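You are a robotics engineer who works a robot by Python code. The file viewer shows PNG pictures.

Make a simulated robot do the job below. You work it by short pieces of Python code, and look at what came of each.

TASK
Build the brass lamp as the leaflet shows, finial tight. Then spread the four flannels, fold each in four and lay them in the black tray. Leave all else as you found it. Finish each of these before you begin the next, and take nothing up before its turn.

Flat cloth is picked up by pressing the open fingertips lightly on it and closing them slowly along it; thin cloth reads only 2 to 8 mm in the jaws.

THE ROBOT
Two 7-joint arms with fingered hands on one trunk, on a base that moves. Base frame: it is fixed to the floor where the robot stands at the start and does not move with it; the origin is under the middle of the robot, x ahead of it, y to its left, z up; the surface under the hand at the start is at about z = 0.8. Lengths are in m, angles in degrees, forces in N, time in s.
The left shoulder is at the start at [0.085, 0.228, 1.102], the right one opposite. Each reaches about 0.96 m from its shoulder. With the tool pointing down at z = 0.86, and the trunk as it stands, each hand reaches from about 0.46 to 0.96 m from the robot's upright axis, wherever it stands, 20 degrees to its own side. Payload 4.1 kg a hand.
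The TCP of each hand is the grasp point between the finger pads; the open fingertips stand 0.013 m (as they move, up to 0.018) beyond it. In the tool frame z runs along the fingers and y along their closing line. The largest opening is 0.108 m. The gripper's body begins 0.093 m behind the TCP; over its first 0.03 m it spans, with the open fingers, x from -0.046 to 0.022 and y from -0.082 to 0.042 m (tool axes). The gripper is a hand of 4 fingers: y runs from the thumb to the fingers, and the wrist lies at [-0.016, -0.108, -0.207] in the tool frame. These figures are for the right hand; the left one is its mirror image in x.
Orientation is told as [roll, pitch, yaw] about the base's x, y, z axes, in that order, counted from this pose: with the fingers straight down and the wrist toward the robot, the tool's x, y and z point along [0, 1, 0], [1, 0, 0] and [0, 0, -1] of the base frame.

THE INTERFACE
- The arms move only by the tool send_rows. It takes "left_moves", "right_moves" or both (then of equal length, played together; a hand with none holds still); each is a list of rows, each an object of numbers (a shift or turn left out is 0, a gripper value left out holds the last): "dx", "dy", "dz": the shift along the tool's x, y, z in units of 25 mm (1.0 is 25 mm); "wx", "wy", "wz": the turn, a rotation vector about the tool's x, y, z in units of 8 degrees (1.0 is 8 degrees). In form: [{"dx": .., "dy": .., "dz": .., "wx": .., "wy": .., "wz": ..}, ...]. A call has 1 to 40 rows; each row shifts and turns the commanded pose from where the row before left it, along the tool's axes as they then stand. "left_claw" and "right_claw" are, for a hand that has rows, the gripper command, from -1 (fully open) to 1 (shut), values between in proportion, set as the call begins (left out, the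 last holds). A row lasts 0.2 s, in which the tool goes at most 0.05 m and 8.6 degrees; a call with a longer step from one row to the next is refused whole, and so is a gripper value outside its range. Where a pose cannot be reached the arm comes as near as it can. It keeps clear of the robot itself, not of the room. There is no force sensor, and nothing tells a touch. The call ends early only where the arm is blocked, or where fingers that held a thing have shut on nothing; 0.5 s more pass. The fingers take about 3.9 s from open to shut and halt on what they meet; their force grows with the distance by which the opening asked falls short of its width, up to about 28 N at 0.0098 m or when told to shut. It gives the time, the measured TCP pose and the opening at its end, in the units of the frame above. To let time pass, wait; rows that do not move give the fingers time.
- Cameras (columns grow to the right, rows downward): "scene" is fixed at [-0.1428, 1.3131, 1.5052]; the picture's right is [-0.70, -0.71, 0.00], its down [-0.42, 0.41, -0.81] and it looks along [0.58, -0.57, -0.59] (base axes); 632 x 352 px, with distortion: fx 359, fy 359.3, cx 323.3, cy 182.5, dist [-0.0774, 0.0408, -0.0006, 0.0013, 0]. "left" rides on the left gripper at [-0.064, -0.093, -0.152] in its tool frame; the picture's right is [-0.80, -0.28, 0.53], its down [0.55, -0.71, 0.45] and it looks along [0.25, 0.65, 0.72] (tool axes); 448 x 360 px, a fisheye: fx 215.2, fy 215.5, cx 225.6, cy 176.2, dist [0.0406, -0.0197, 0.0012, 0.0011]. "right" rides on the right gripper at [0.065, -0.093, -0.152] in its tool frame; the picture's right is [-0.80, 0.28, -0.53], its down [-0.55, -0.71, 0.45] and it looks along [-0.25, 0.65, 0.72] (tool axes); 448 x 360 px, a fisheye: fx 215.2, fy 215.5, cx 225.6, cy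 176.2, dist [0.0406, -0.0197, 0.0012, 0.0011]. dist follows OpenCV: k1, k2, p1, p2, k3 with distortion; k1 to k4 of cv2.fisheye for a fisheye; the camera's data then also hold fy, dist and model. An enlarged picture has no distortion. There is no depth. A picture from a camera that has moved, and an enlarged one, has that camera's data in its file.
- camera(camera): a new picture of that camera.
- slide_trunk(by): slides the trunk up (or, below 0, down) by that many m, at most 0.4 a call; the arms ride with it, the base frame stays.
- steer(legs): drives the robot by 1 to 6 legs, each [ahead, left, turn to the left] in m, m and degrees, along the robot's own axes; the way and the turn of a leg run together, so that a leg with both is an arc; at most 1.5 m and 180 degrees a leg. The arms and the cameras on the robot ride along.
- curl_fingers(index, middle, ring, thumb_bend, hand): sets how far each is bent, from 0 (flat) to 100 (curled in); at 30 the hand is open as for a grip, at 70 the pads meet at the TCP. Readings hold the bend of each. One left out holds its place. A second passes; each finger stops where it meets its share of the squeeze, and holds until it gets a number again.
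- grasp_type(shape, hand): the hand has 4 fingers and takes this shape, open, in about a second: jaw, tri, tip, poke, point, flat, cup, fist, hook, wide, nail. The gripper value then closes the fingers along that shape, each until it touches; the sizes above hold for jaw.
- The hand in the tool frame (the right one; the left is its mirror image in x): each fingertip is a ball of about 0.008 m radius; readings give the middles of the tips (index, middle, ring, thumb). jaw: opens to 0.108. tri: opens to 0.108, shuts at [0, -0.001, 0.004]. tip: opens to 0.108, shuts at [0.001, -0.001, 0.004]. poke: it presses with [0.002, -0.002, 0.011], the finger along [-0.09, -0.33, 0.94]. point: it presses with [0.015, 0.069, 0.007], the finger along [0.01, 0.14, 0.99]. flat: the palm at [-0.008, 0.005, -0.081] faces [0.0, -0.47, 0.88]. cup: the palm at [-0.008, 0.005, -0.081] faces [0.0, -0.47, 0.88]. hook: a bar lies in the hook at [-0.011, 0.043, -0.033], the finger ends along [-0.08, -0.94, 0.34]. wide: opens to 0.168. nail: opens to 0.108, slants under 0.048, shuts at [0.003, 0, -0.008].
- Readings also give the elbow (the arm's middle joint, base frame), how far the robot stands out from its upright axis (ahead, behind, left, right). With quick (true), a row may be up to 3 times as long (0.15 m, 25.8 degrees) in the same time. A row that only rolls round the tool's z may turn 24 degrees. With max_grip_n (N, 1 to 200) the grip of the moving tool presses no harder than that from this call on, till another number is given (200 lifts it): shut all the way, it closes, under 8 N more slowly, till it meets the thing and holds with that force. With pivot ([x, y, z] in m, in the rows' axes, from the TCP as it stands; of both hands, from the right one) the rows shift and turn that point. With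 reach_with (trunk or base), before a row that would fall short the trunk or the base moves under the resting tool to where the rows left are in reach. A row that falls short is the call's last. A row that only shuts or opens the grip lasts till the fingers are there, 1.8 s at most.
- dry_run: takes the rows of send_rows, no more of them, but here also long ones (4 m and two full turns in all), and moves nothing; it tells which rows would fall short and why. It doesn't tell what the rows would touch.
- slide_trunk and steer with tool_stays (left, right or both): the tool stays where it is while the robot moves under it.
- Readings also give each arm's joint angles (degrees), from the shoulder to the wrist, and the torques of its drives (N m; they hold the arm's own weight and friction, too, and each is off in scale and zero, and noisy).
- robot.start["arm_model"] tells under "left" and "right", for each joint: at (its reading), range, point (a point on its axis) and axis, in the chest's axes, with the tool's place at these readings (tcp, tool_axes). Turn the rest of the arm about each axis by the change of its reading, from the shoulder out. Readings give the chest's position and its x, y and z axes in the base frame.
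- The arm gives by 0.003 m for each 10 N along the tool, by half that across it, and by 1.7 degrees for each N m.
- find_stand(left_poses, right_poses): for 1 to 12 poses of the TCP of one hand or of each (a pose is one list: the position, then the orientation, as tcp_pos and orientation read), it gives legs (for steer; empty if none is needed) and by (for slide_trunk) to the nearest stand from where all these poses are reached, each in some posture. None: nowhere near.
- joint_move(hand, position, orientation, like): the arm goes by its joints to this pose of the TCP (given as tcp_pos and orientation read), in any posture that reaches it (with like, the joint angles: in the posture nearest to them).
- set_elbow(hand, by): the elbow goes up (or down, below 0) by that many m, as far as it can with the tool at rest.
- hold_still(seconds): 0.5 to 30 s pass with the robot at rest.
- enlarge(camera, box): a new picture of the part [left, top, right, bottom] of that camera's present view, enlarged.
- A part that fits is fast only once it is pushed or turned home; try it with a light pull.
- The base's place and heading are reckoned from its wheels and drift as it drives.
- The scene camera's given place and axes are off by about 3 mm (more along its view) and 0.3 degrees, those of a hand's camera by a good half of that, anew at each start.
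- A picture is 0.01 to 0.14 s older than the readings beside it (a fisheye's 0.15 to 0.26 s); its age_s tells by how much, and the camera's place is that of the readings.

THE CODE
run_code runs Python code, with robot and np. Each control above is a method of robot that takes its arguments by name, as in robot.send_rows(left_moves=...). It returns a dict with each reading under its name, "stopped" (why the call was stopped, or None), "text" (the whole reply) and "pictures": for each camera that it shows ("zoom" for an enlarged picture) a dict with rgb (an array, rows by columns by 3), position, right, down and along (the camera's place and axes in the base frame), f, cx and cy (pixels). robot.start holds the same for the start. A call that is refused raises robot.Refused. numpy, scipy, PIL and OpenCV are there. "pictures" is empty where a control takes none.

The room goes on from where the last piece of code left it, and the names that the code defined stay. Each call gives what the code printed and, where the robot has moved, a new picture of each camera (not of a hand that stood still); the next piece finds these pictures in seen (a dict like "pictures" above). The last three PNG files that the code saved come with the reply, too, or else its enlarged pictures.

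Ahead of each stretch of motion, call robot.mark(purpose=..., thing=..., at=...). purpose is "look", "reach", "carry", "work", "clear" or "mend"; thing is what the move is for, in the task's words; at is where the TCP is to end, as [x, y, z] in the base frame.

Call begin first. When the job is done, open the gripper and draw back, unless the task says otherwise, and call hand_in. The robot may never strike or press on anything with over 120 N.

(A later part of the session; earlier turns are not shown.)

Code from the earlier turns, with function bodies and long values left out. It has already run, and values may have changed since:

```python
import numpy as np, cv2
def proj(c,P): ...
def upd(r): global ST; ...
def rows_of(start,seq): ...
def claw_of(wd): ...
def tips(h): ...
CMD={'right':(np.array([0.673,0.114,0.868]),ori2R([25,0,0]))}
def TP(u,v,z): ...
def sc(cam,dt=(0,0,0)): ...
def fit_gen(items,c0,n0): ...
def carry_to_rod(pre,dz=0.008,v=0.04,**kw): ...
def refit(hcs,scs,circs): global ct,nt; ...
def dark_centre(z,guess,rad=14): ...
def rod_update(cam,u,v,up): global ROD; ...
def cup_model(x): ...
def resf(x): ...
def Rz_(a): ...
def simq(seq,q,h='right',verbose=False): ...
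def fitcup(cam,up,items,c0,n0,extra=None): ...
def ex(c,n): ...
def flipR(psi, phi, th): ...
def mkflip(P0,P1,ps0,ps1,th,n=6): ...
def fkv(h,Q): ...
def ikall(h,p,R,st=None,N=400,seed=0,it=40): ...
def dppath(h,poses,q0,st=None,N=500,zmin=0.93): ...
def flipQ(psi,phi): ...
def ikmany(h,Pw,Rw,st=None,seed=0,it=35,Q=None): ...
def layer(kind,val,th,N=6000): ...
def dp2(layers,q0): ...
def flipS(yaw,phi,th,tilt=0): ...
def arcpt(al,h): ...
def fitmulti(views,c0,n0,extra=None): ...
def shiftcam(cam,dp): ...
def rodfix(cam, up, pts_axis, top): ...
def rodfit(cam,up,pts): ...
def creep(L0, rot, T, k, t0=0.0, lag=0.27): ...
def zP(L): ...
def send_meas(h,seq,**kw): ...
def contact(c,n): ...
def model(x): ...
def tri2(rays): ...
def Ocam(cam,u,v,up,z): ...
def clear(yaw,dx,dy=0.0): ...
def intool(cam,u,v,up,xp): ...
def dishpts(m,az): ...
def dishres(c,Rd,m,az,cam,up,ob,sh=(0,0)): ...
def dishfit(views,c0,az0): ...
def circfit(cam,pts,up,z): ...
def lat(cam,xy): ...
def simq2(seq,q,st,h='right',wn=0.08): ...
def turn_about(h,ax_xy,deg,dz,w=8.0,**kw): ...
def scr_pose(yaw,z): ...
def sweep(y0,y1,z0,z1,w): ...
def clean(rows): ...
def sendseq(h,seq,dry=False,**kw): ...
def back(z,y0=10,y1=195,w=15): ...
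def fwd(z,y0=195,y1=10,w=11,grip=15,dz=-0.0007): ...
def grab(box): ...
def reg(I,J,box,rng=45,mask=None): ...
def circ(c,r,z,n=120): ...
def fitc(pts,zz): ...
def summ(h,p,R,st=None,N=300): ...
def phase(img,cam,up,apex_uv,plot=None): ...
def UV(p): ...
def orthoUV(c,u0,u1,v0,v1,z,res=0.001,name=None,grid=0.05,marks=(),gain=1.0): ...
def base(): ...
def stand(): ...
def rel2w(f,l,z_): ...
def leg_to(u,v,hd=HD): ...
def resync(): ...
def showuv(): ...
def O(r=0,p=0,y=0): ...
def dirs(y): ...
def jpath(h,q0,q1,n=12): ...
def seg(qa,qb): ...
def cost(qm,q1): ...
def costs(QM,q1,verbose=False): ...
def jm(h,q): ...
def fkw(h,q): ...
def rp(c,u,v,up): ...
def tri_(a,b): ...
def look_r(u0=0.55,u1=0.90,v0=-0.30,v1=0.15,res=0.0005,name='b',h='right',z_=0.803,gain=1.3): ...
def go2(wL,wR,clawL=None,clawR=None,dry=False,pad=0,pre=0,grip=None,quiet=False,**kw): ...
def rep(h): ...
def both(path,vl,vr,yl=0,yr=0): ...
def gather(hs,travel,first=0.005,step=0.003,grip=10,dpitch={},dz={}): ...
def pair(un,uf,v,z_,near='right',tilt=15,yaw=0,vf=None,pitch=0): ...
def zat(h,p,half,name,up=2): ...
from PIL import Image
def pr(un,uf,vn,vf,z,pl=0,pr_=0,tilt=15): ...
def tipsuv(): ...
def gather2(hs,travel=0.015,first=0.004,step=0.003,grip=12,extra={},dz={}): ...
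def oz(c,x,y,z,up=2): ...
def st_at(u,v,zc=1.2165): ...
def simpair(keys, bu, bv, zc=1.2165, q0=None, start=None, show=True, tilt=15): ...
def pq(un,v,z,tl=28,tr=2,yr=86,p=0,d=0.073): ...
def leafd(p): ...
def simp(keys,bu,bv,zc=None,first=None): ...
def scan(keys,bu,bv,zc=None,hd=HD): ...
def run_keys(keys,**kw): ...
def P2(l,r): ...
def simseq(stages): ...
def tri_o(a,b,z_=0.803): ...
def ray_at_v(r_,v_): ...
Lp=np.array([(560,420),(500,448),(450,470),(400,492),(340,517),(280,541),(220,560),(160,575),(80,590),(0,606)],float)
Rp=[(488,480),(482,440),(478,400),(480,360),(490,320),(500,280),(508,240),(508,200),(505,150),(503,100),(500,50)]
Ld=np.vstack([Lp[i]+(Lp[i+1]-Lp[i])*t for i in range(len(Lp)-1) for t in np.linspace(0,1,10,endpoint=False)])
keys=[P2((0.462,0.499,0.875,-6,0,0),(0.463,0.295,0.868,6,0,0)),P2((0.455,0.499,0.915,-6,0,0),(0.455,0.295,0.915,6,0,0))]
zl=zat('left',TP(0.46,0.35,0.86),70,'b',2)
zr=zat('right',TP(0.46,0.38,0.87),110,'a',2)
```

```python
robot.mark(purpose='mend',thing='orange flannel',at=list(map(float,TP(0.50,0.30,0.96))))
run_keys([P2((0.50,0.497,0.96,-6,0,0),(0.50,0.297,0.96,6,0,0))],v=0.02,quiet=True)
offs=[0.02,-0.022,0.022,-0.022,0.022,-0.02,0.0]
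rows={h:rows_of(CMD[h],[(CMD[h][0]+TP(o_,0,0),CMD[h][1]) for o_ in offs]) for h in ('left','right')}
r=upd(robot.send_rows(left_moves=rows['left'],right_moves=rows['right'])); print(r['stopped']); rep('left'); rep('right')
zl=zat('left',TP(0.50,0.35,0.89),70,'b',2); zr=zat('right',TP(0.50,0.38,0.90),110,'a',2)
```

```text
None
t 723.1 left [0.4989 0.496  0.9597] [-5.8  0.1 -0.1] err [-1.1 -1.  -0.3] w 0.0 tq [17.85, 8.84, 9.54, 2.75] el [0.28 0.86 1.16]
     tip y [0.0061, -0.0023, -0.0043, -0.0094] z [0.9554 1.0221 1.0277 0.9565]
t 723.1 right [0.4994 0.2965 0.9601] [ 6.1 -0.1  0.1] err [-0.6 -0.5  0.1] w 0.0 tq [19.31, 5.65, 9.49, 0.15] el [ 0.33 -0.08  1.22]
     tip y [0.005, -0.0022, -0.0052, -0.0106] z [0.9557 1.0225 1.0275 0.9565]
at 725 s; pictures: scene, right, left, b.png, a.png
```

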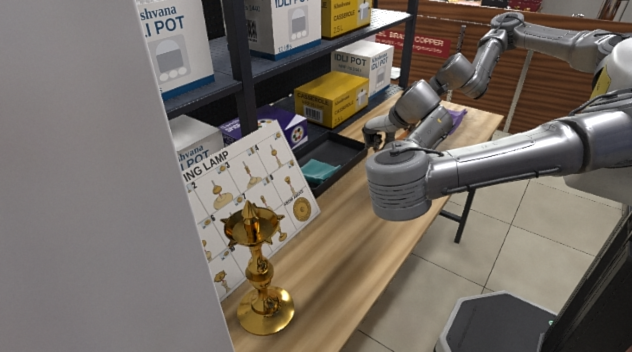

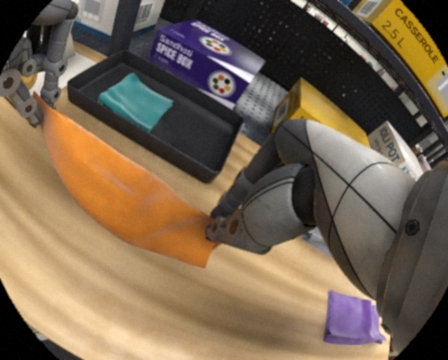

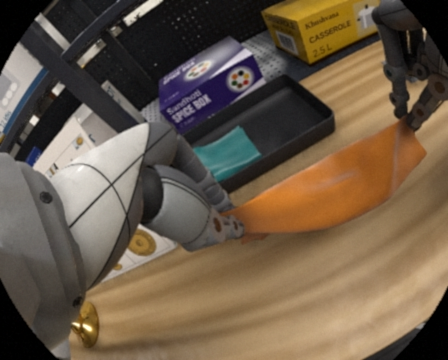

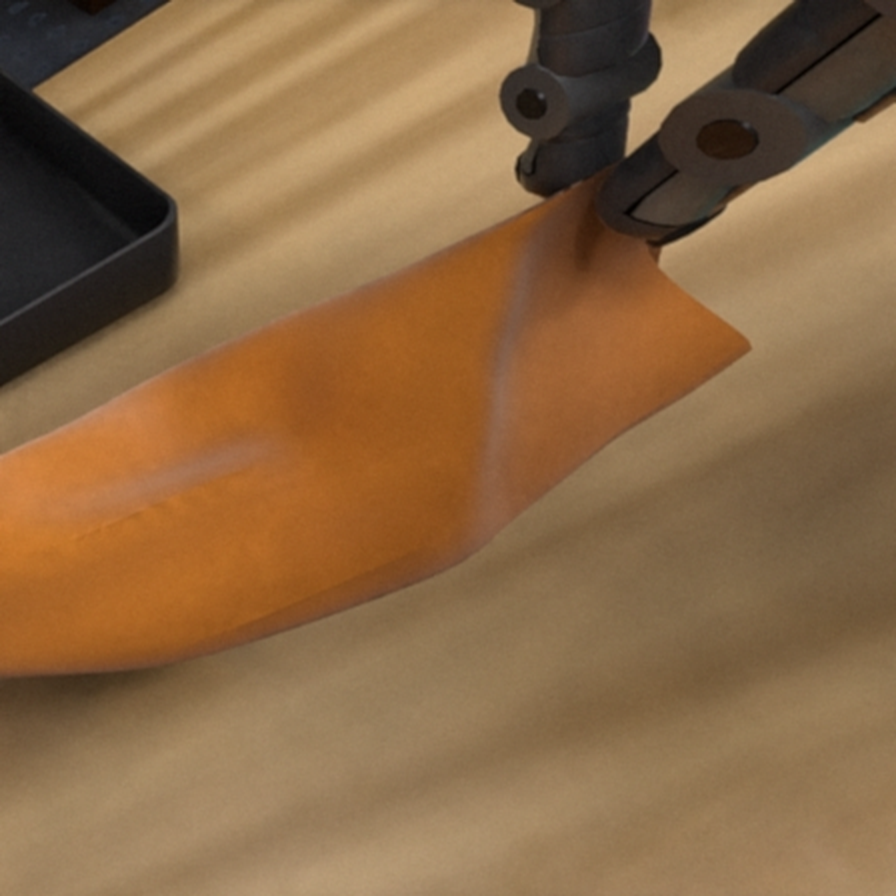

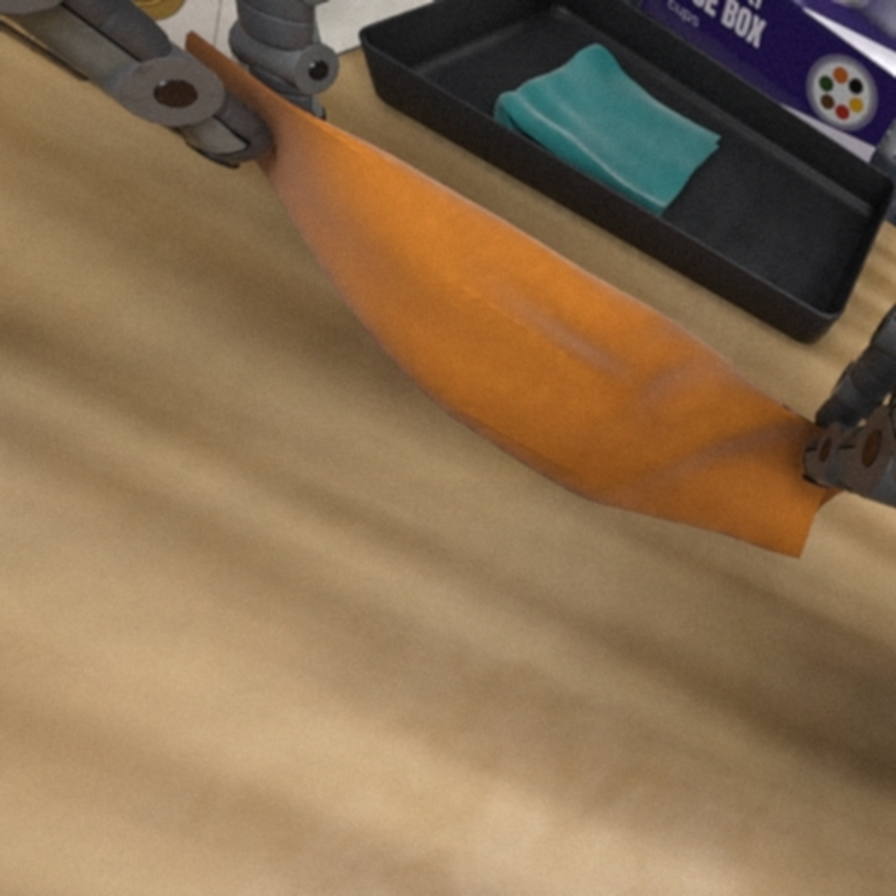

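```python
run_keys([P2((0.52,0.494,0.985,-6,0,0),(0.52,0.302,0.985,6,0,0))],v=0.02,quiet=True)
offs=[0.06,0.06,-0.06,-0.06,0.06,-0.06,-0.06,0.06,0.06,0.0]
rows={h:rows_of(CMD[h],[(CMD[h][0]+TP(o_,0,0),CMD[h][1]) for o_ in offs]) for h in ('left','right')}
d=robot.dry_run(left_moves=rows['left'],right_moves=rows['right']); print(d['text'][:200])
if 'short' not in d['text']:
    r=upd(robot.send_rows(left_moves=rows['left'],right_moves=rows['right'],quick=True)); print(r['stopped']); rep('left'); rep('right')
    zl=zat('left',TP(0.52,0.35,0.92),70,'b',2); zr=zat('right',TP(0.52,0.38,0.92),110,'a',2)
```

```text
every row is in reach
left fingertips at the last pose, as now bent (base frame): [[0.423, 0.581, 0.98], [0.411, 0.598, 1.047], [0.406, 0.615, 1.053], [0.408, 0.579, 0.981]]
right fingertips at the la
None
t 730.2 left [0.5193 0.4929 0.9844] [-5.9  0.  -0.1] err [-0.7 -1.1 -0.6] w 0.0 tq [19.66, 9.32, 9.86, 2.32] el [0.29 0.85 1.17]
     tip y [0.0061, -0.0023, -0.0043, -0.0094] z [0.9801 1.0467 1.0524 0.9812]
t 730.2 right [0.5159 0.3015 0.987 ] [ 6.1 -0.1  0.1] err [-4.1 -0.5  2. ] w 0.0 tq [20.08, 5.94, 9.89, -0.86] el [ 0.34 -0.07  1.24]
     tip y [0.005, -0.0022, -0.0052, -0.0106] z [0.9826 1.0494 1.0544 0.9834]
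at 733 s; pictures: scene, right, left, b.png, a.png
```

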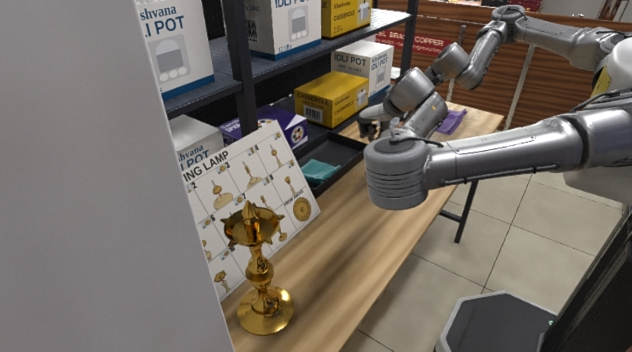

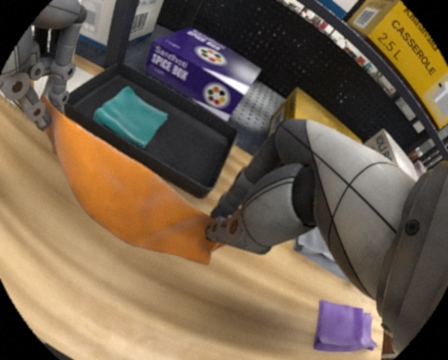

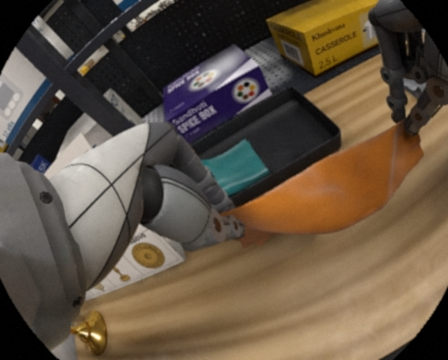

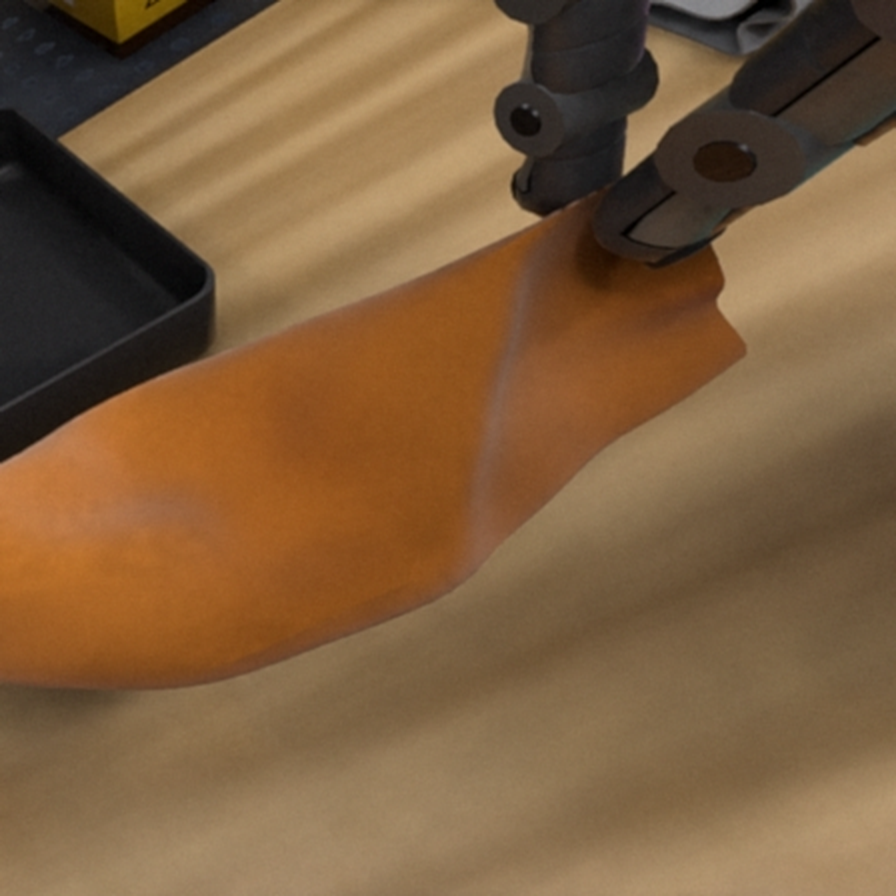

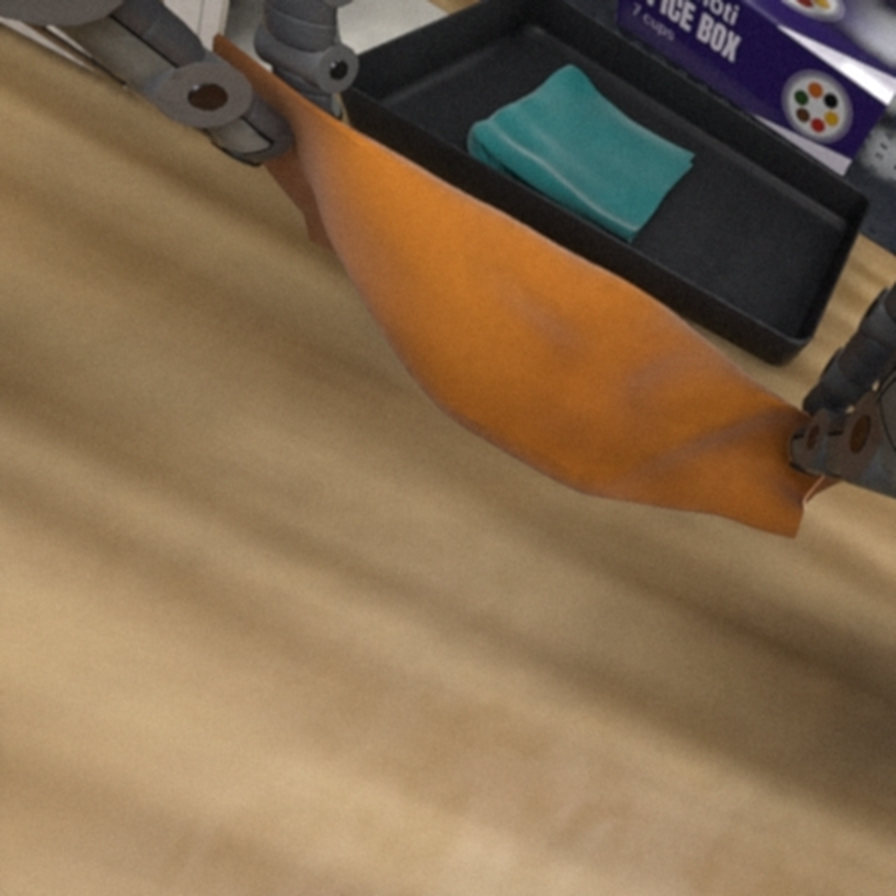

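```python
robot.mark(purpose='mend',thing='orange flannel',at=list(map(float,TP(0.47,0.335,0.85))))
keys=[P2((0.53,0.499,0.925,-6,0,0),(0.53,0.294,0.925,6,0,0)),P2((0.503,0.50,0.897,-6,0,0),(0.503,0.293,0.895,6,0,0)),P2((0.470,0.50,0.868,-6,0,0),(0.47,0.293,0.856,6,0,0))]
run_keys(keys,v=0.02,blend=0.015)
tipsuv()
zl=zat('left',TP(0.47,0.33,0.84),55,'b',2); zr=zat('right',TP(0.47,0.35,0.84),100,'a',2); zc=zat('scene',TP(0.48,0.38,0.84),40,'c',2)
```

```text
t 736.5 left [0.4694 0.4992 0.8679] [-5.9  0.  -0.1] err [-0.6 -0.8 -0.1] w 0.0 tq [17.18, 9.54, 9.4, 4.2] el [0.25 0.86 1.09]
     tip y [0.0061, -0.0023, -0.0043, -0.0094] z [0.8636 0.9302 0.9359 0.8647]
t 736.5 right [0.4695 0.2926 0.8558] [ 6.1 -0.1  0.1] err [-0.5 -0.4 -0.2] w 0.0 tq [17.8, 6.1, 8.75, 1.91] el [ 0.32 -0.07  1.14]
     tip y [0.005, -0.0022, -0.0052, -0.0106] z [0.8514 0.9182 0.9232 0.8522]
left index [0.4755 0.4969 0.8636] thumb [0.46   0.4977 0.8647]
right index [0.4745 0.2953 0.8514] thumb [0.4589 0.2941 0.8522]
at 737 s; pictures: scene, right, left, b.png, a.png, c.png
```

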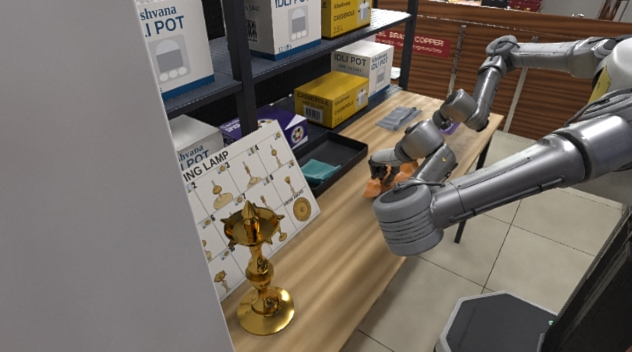

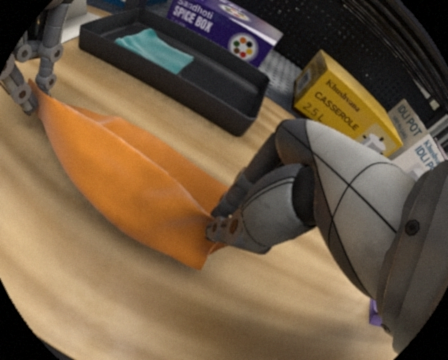

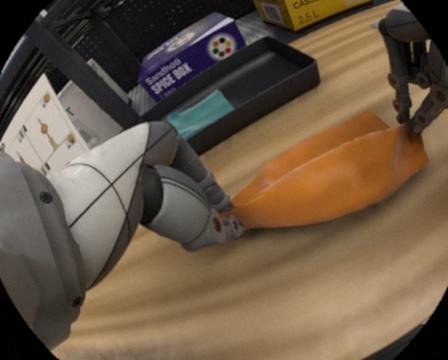

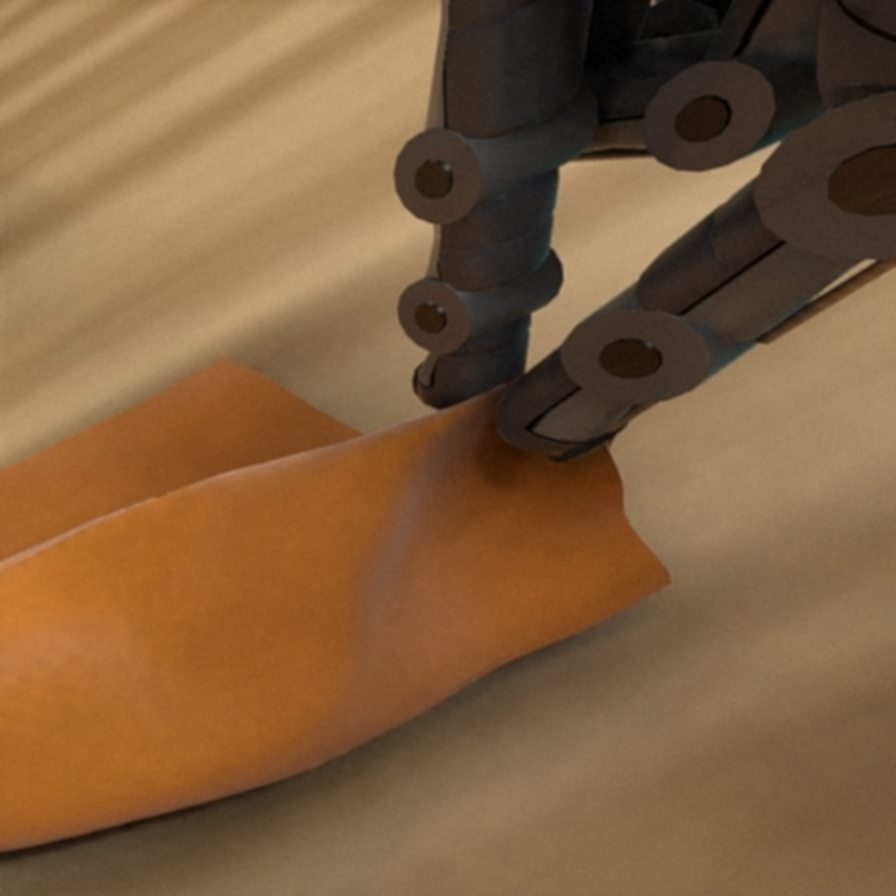

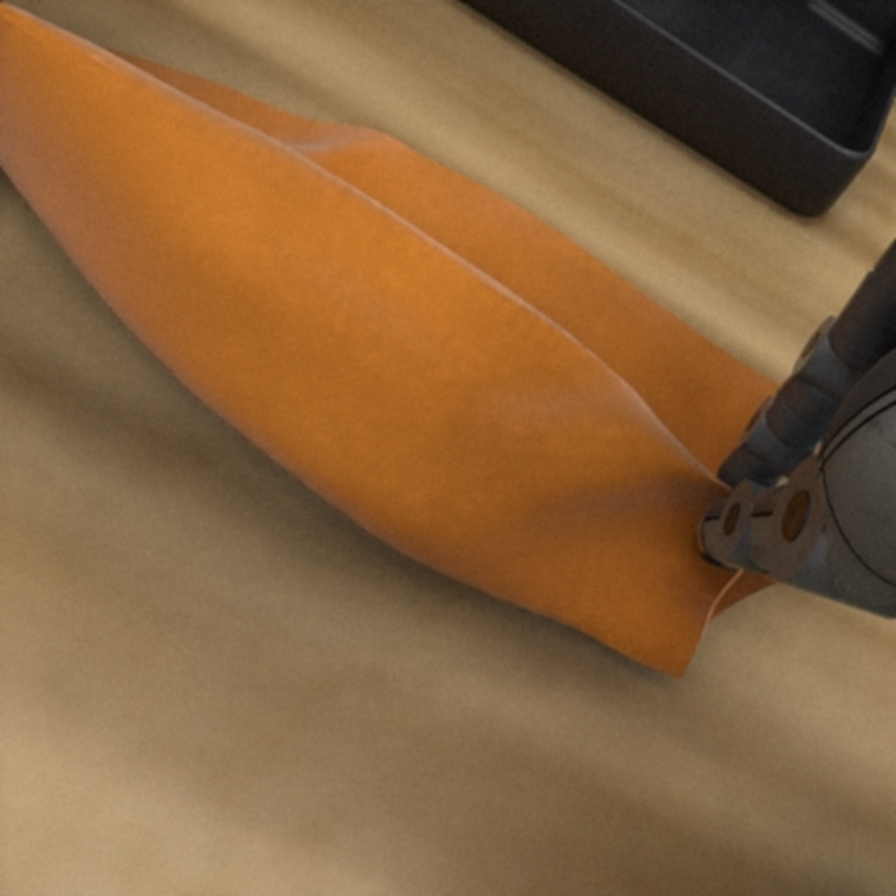

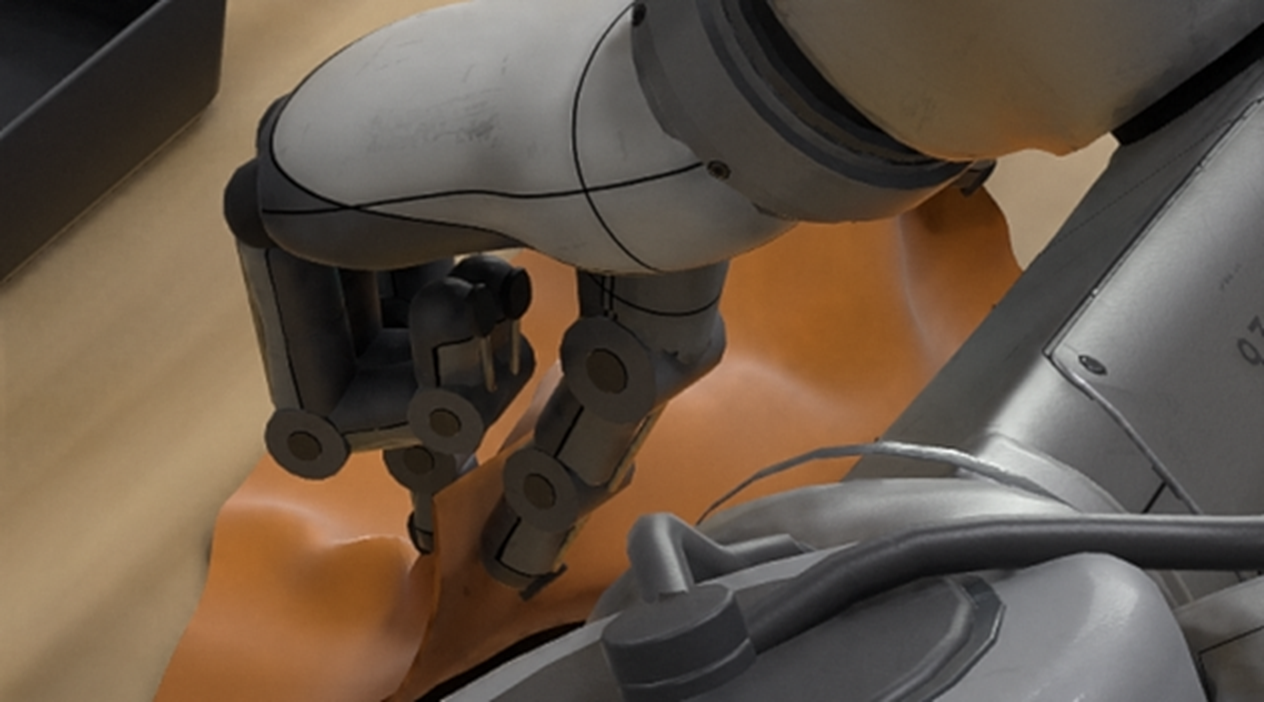

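```python
go2(None,[(TP(0.471,0.293,0.852),O(6,0,0))],quiet=True)
r=upd(robot.send_rows(right_moves=[{}]*2,right_claw=claw_of(0.03))); tipsuv()
zl=zat('left',TP(0.47,0.33,0.84),45,'b',2); zr=zat('right',TP(0.47,0.33,0.84),80,'a',2); zc=zat('scene',TP(0.48,0.34,0.84),25,'c',2)
```

```text
left index [0.4755 0.4969 0.8636] thumb [0.46   0.4977 0.8647]
right index [0.493  0.2931 0.848 ] thumb [0.4474 0.2922 0.8481]
at 739 s; pictures: scene, right, b.png, a.png, c.png
```

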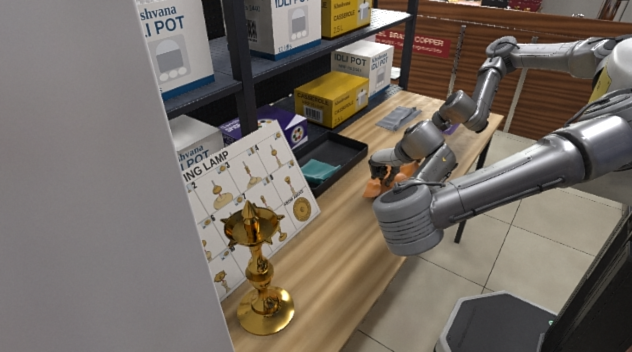

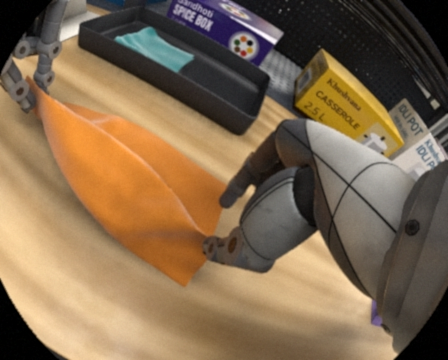

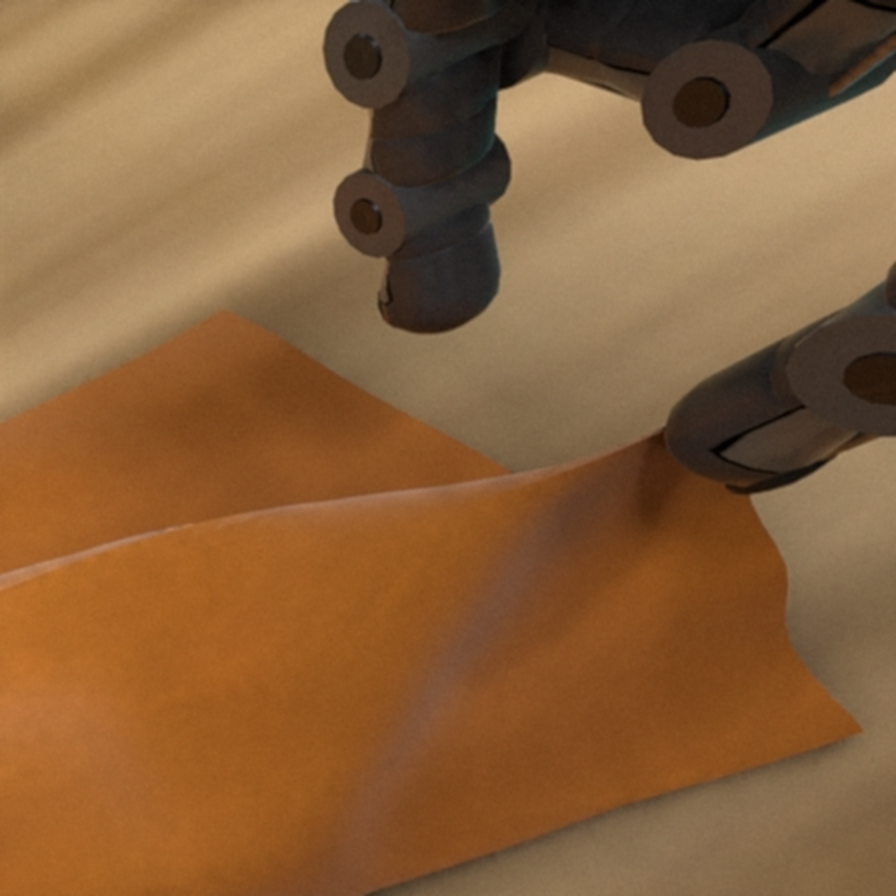

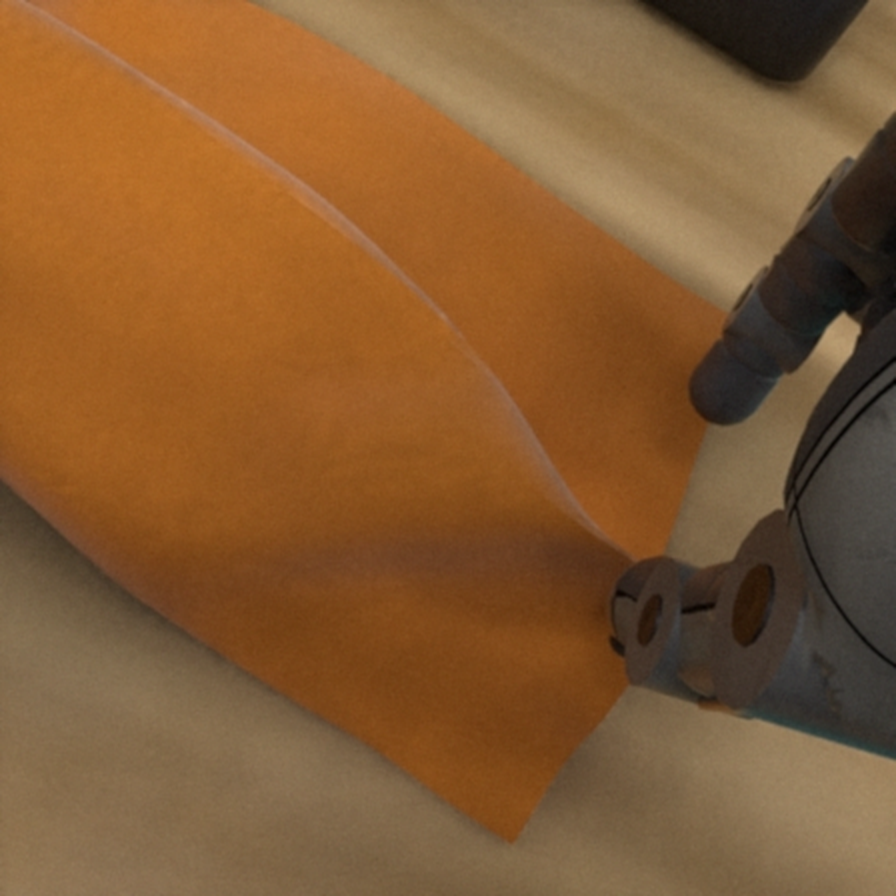

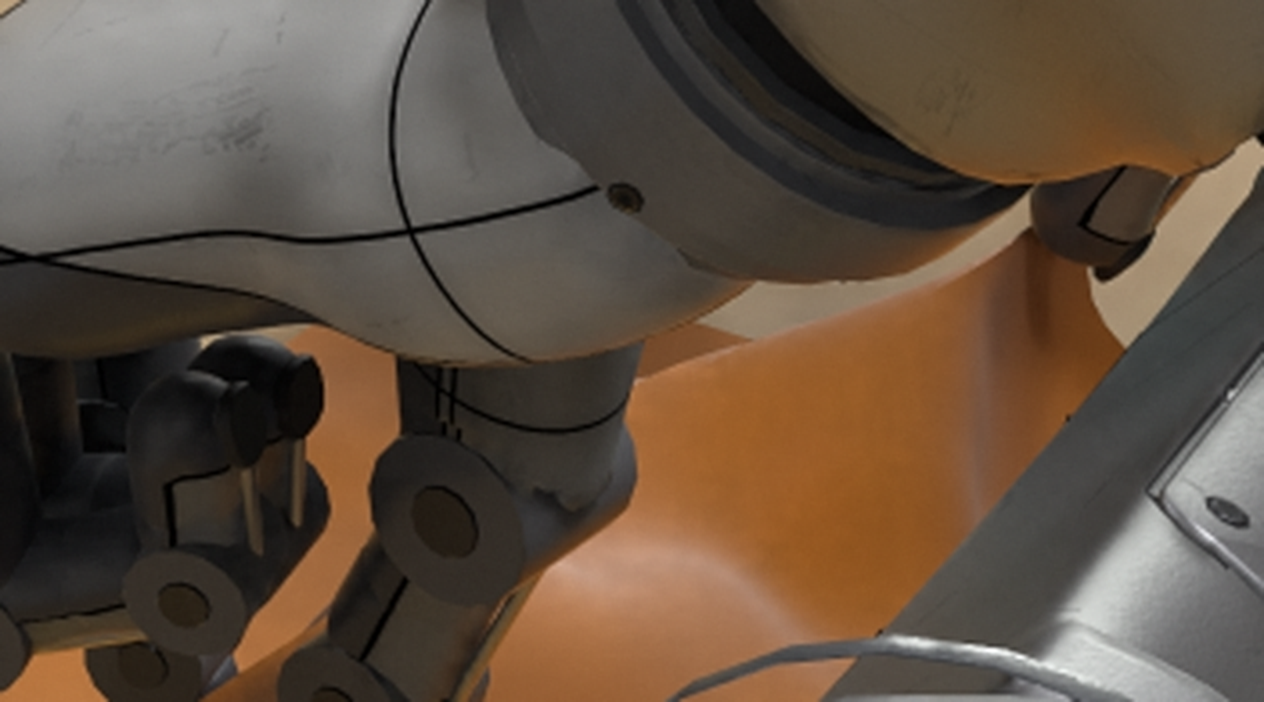

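```python
s=sc(zc); th=tips('right')[3]; q=proj(s,[th])[0]*2; print(q, proj(zl,[th])[0]*2, proj(zr,[th])[0]*2)
off=np.array([1073,217])-q
def dense(P): 
    P=np.array(P,float); return np.vstack([P[i]+(P[i+1]-P[i])*t for i in range(len(P)-1) for t in np.linspace(0,1,12,endpoint=False)])
Sp=dense([(1030,230),(980,268),(920,293),(850,316),(750,342),(640,380)])-off
Lp=dense([(665,430),(610,452),(560,467),(500,476),(420,487),(330,499),(250,511),(180,525),(100,545),(0,575)])
for x,y in [(625,552),(595,525),(565,487),(540,447),(510,398),(480,358),(445,318),(400,270),(350,222)]:
    b1=min((tri_(rp(s,a,b,2),rp(zr,x,y,2)) for a,b in Sp),key=lambda t:t[1]); b2=min((tri_(rp(zl,a,b,2),rp(zr,x,y,2)) for a,b in Lp),key=lambda t:t[1])
    print((x,y),np.round(b1[0],4),b1[1],np.round(b2[0],4),b2[1])
print('far corner',oz(zl,224,311,0.803),'lip',tri_(rp(zl,862,730,2),rp(zr,514,843,2)), 'far edge',[oz(zr,x,y,0.803) for x,y in ((725,310),(600,225),(450,115))])
```

```text
[1009.9004  248.8175] [759.6832 412.7876] [660.3733 599.3296]
(625, 552) [0.4539 0.3003 0.8442] 0.0 [0.4557 0.2993 0.8403] 0.0
(595, 525) [0.4567 0.3069 0.8426] 0.0 [0.4586 0.306  0.8384] 0.0
(565, 487) [0.4607 0.3146 0.8418] 0.1 [0.4615 0.3143 0.8403] 0.0
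(540, 447) [0.4668 0.3216 0.8395] 0.1 [0.4673 0.3215 0.8383] 0.0
(510, 398) [0.4726 0.3308 0.8395] 0.1 [0.4747 0.3306 0.836 ] 0.1
(480, 358) [0.4775 0.3393 0.8389] 0.1 [0.4793 0.3393 0.8359] 0.0
(445, 318) [0.4812 0.3488 0.8395] 0.1 [0.4836 0.349  0.8357] 0.0
(400, 270) [0.4792 0.3598 0.847 ] 1.6 [0.49   0.3615 0.8329] 0.0
(350, 222) [0.476  0.3704 0.8551] 2.9 [0.4912 0.3741 0.8368] 0.3
far corner [0.5447 0.2845 0.803 ] lip (array([0.4142, 0.289 , 0.8002]), np.float64(0.8)) far edge [array([0.5478, 0.2887, 0.803 ]), array([0.5516, 0.3292, 0.803 ]), array([0.5584, 0.3773, 0.803 ])]
at 739 s; pictures: none, as the robot has not moved
```

```python
go2(None,[(TP(0.469,0.298,0.86),O(6,0,0)),(TP(0.476,0.339,0.858),O(6,0,0)),(TP(0.476,0.339,0.834),O(6,0,0))],v=0.012,blend=0.008,quiet=True); tipsuv()
zl=zat('left',TP(0.47,0.335,0.83),45,'b',2); zr=zat('right',TP(0.47,0.33,0.83),80,'a',2)
```

```text
left index [0.4754 0.4971 0.8636] thumb [0.4599 0.498  0.8647]
right index [0.4974 0.3397 0.8304] thumb [0.4518 0.3388 0.8305]
at 741 s; pictures: scene, right, b.png, a.png
```

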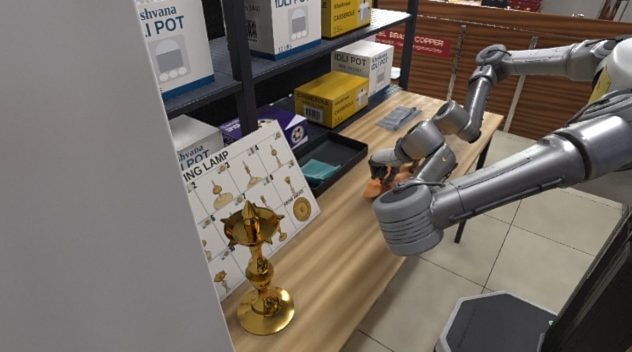

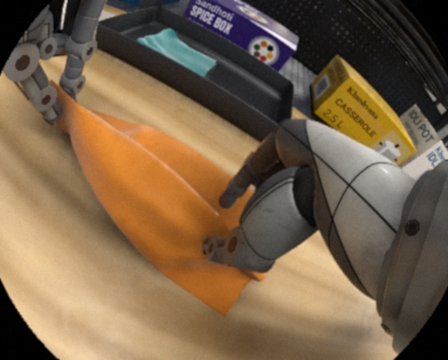

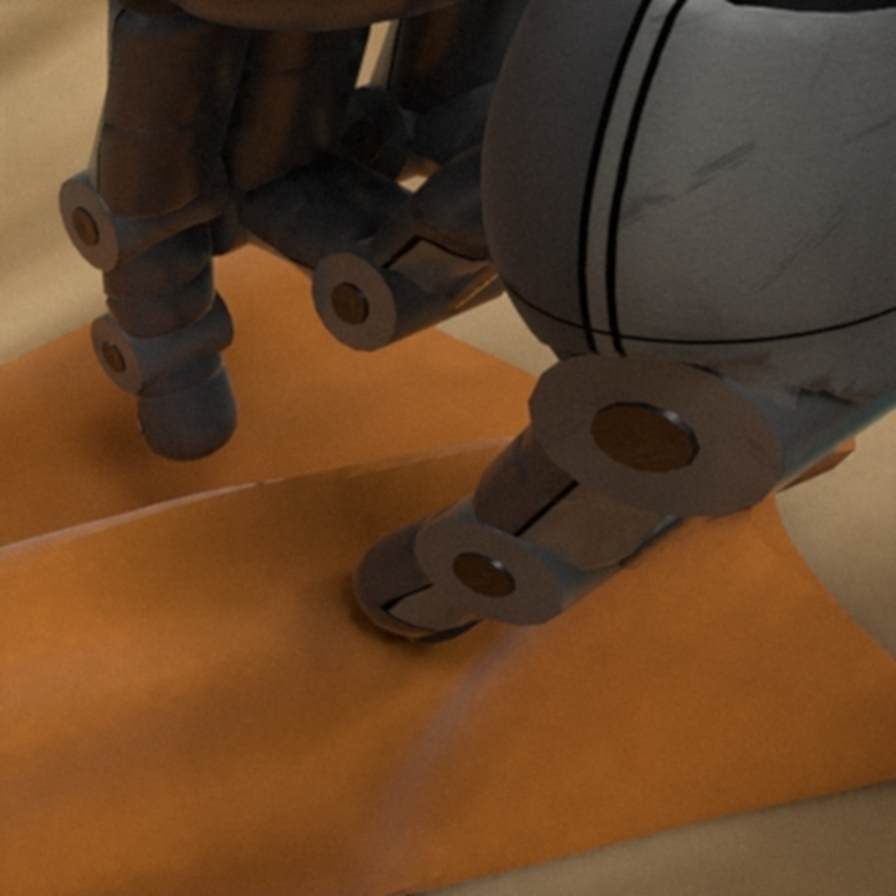

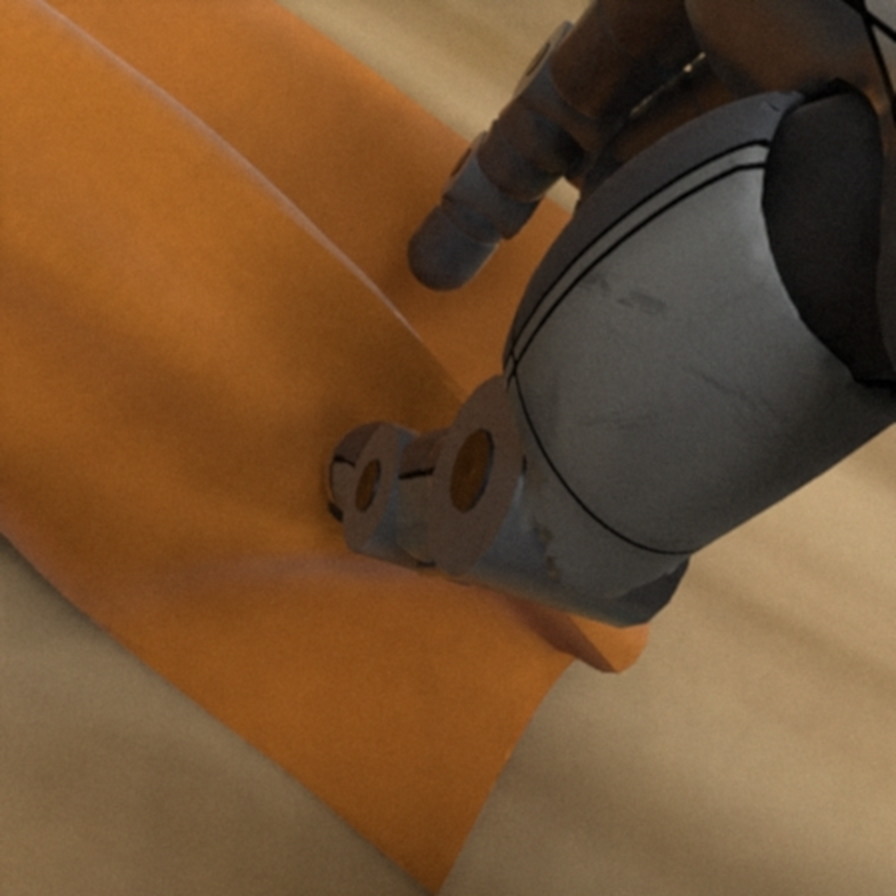

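```python
gather2(['right'],travel=0.008,first=0.002,step=0.002,dz={'right':-0.003},grip=13)
keys=[P2((0.468,0.499,0.885,-6,0,0),(0.466,0.338,0.868,6,0,0)),P2((0.475,0.499,0.955,-6,0,0),(0.475,0.337,0.955,6,0,0))]
run_keys(keys,v=0.016,blend=0.015,pre=2)
zl=zat('left',TP(0.475,0.35,0.89),80,'b',2); zr=zat('right',TP(0.475,0.36,0.89),110,'a',2)
```

```text
t 742.1 right [0.4676 0.3388 0.8307] [ 6.1 -0.1  0.1] err [-0.4 -0.2 -0.3] w 0.0016 tq [18.71, 3.93, 9.04, 1.6] el [ 0.34 -0.03  1.12]
     tip y [0.0069, -0.0041, -0.0082, -0.0123] z [0.8253 0.8802 0.8881 0.8284]
t 745.3 left [0.4741 0.4982 0.9551] [-5.9  0.  -0.1] err [-0.9 -0.8  0.1] w 0.0 tq [18.01, 8.92, 9.32, 3.56] el [0.27 0.86 1.15]
     tip y [0.0061, -0.0023, -0.0043, -0.0094] z [0.9508 1.0174 1.0231 0.9519]
t 745.3 right [0.4745 0.3364 0.9544] [ 6.1 -0.1  0.1] err [-0.5 -0.6 -0.6] w 0.0 tq [20.12, 4.95, 9.45, 0.1] el [ 0.35 -0.04  1.2 ]
     tip y [0.0043, -0.0015, -0.0053, -0.0103] z [0.9506 1.0168 1.0222 0.9506]
at 746 s; pictures: scene, right, left, b.png, a.png
```

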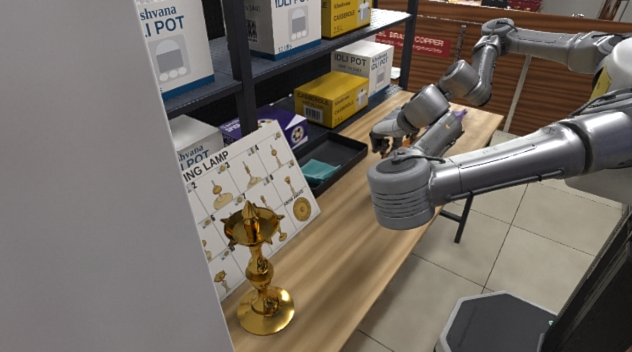

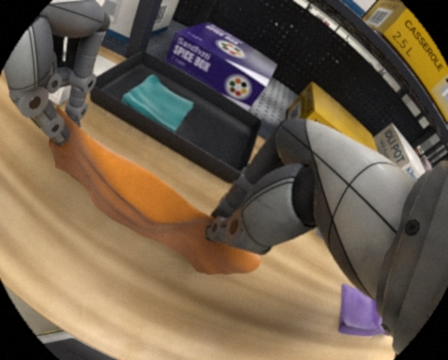

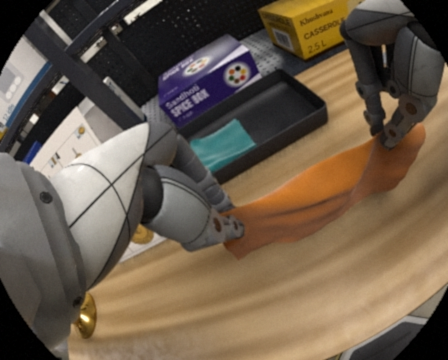

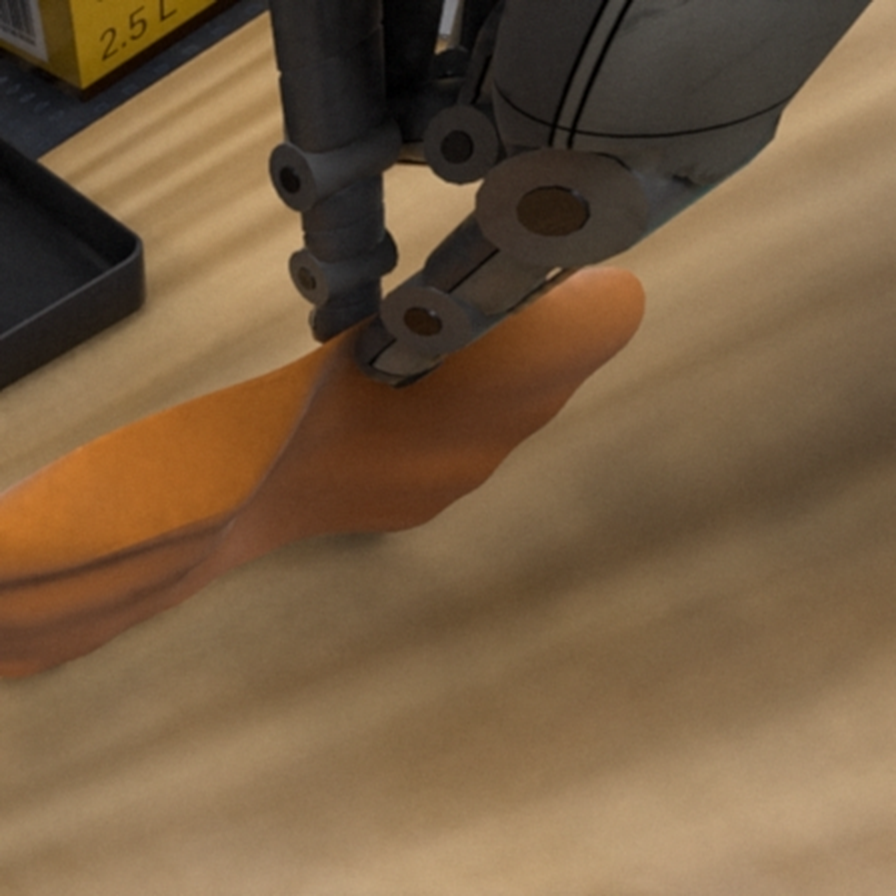

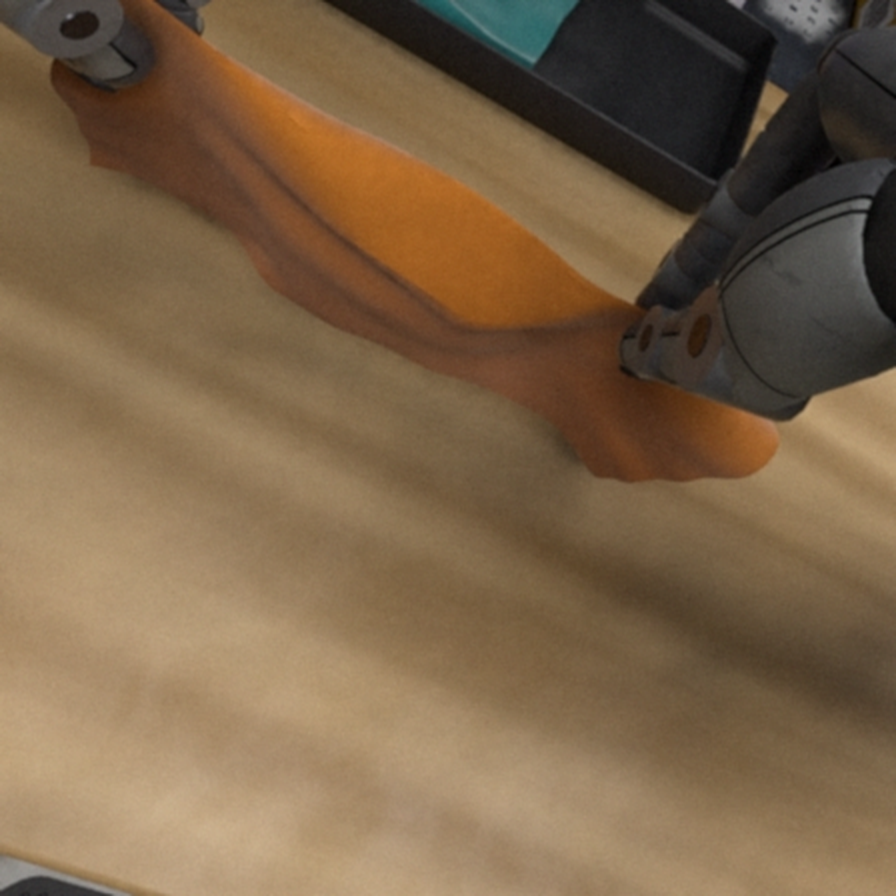

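```python
zl=zat('left',TP(0.47,0.39,0.88),115,'b',2); zr=zat('right',TP(0.47,0.39,0.88),130,'a',2); zc=zat('scene',TP(0.48,0.40,0.88),50,'c',1.5)
for c_,n_ in ((zl,'b'),(zr,'a')):
    im=np.array(Image.fromarray(c_['rgb']).resize((896,896),Image.LANCZOS)).astype(float); Image.fromarray(np.clip(255*(im/255)**0.7,0,255).astype(np.uint8)).save(n_+'.png')
```

```text
at 746 s; pictures: c.png, b.png, a.png
```

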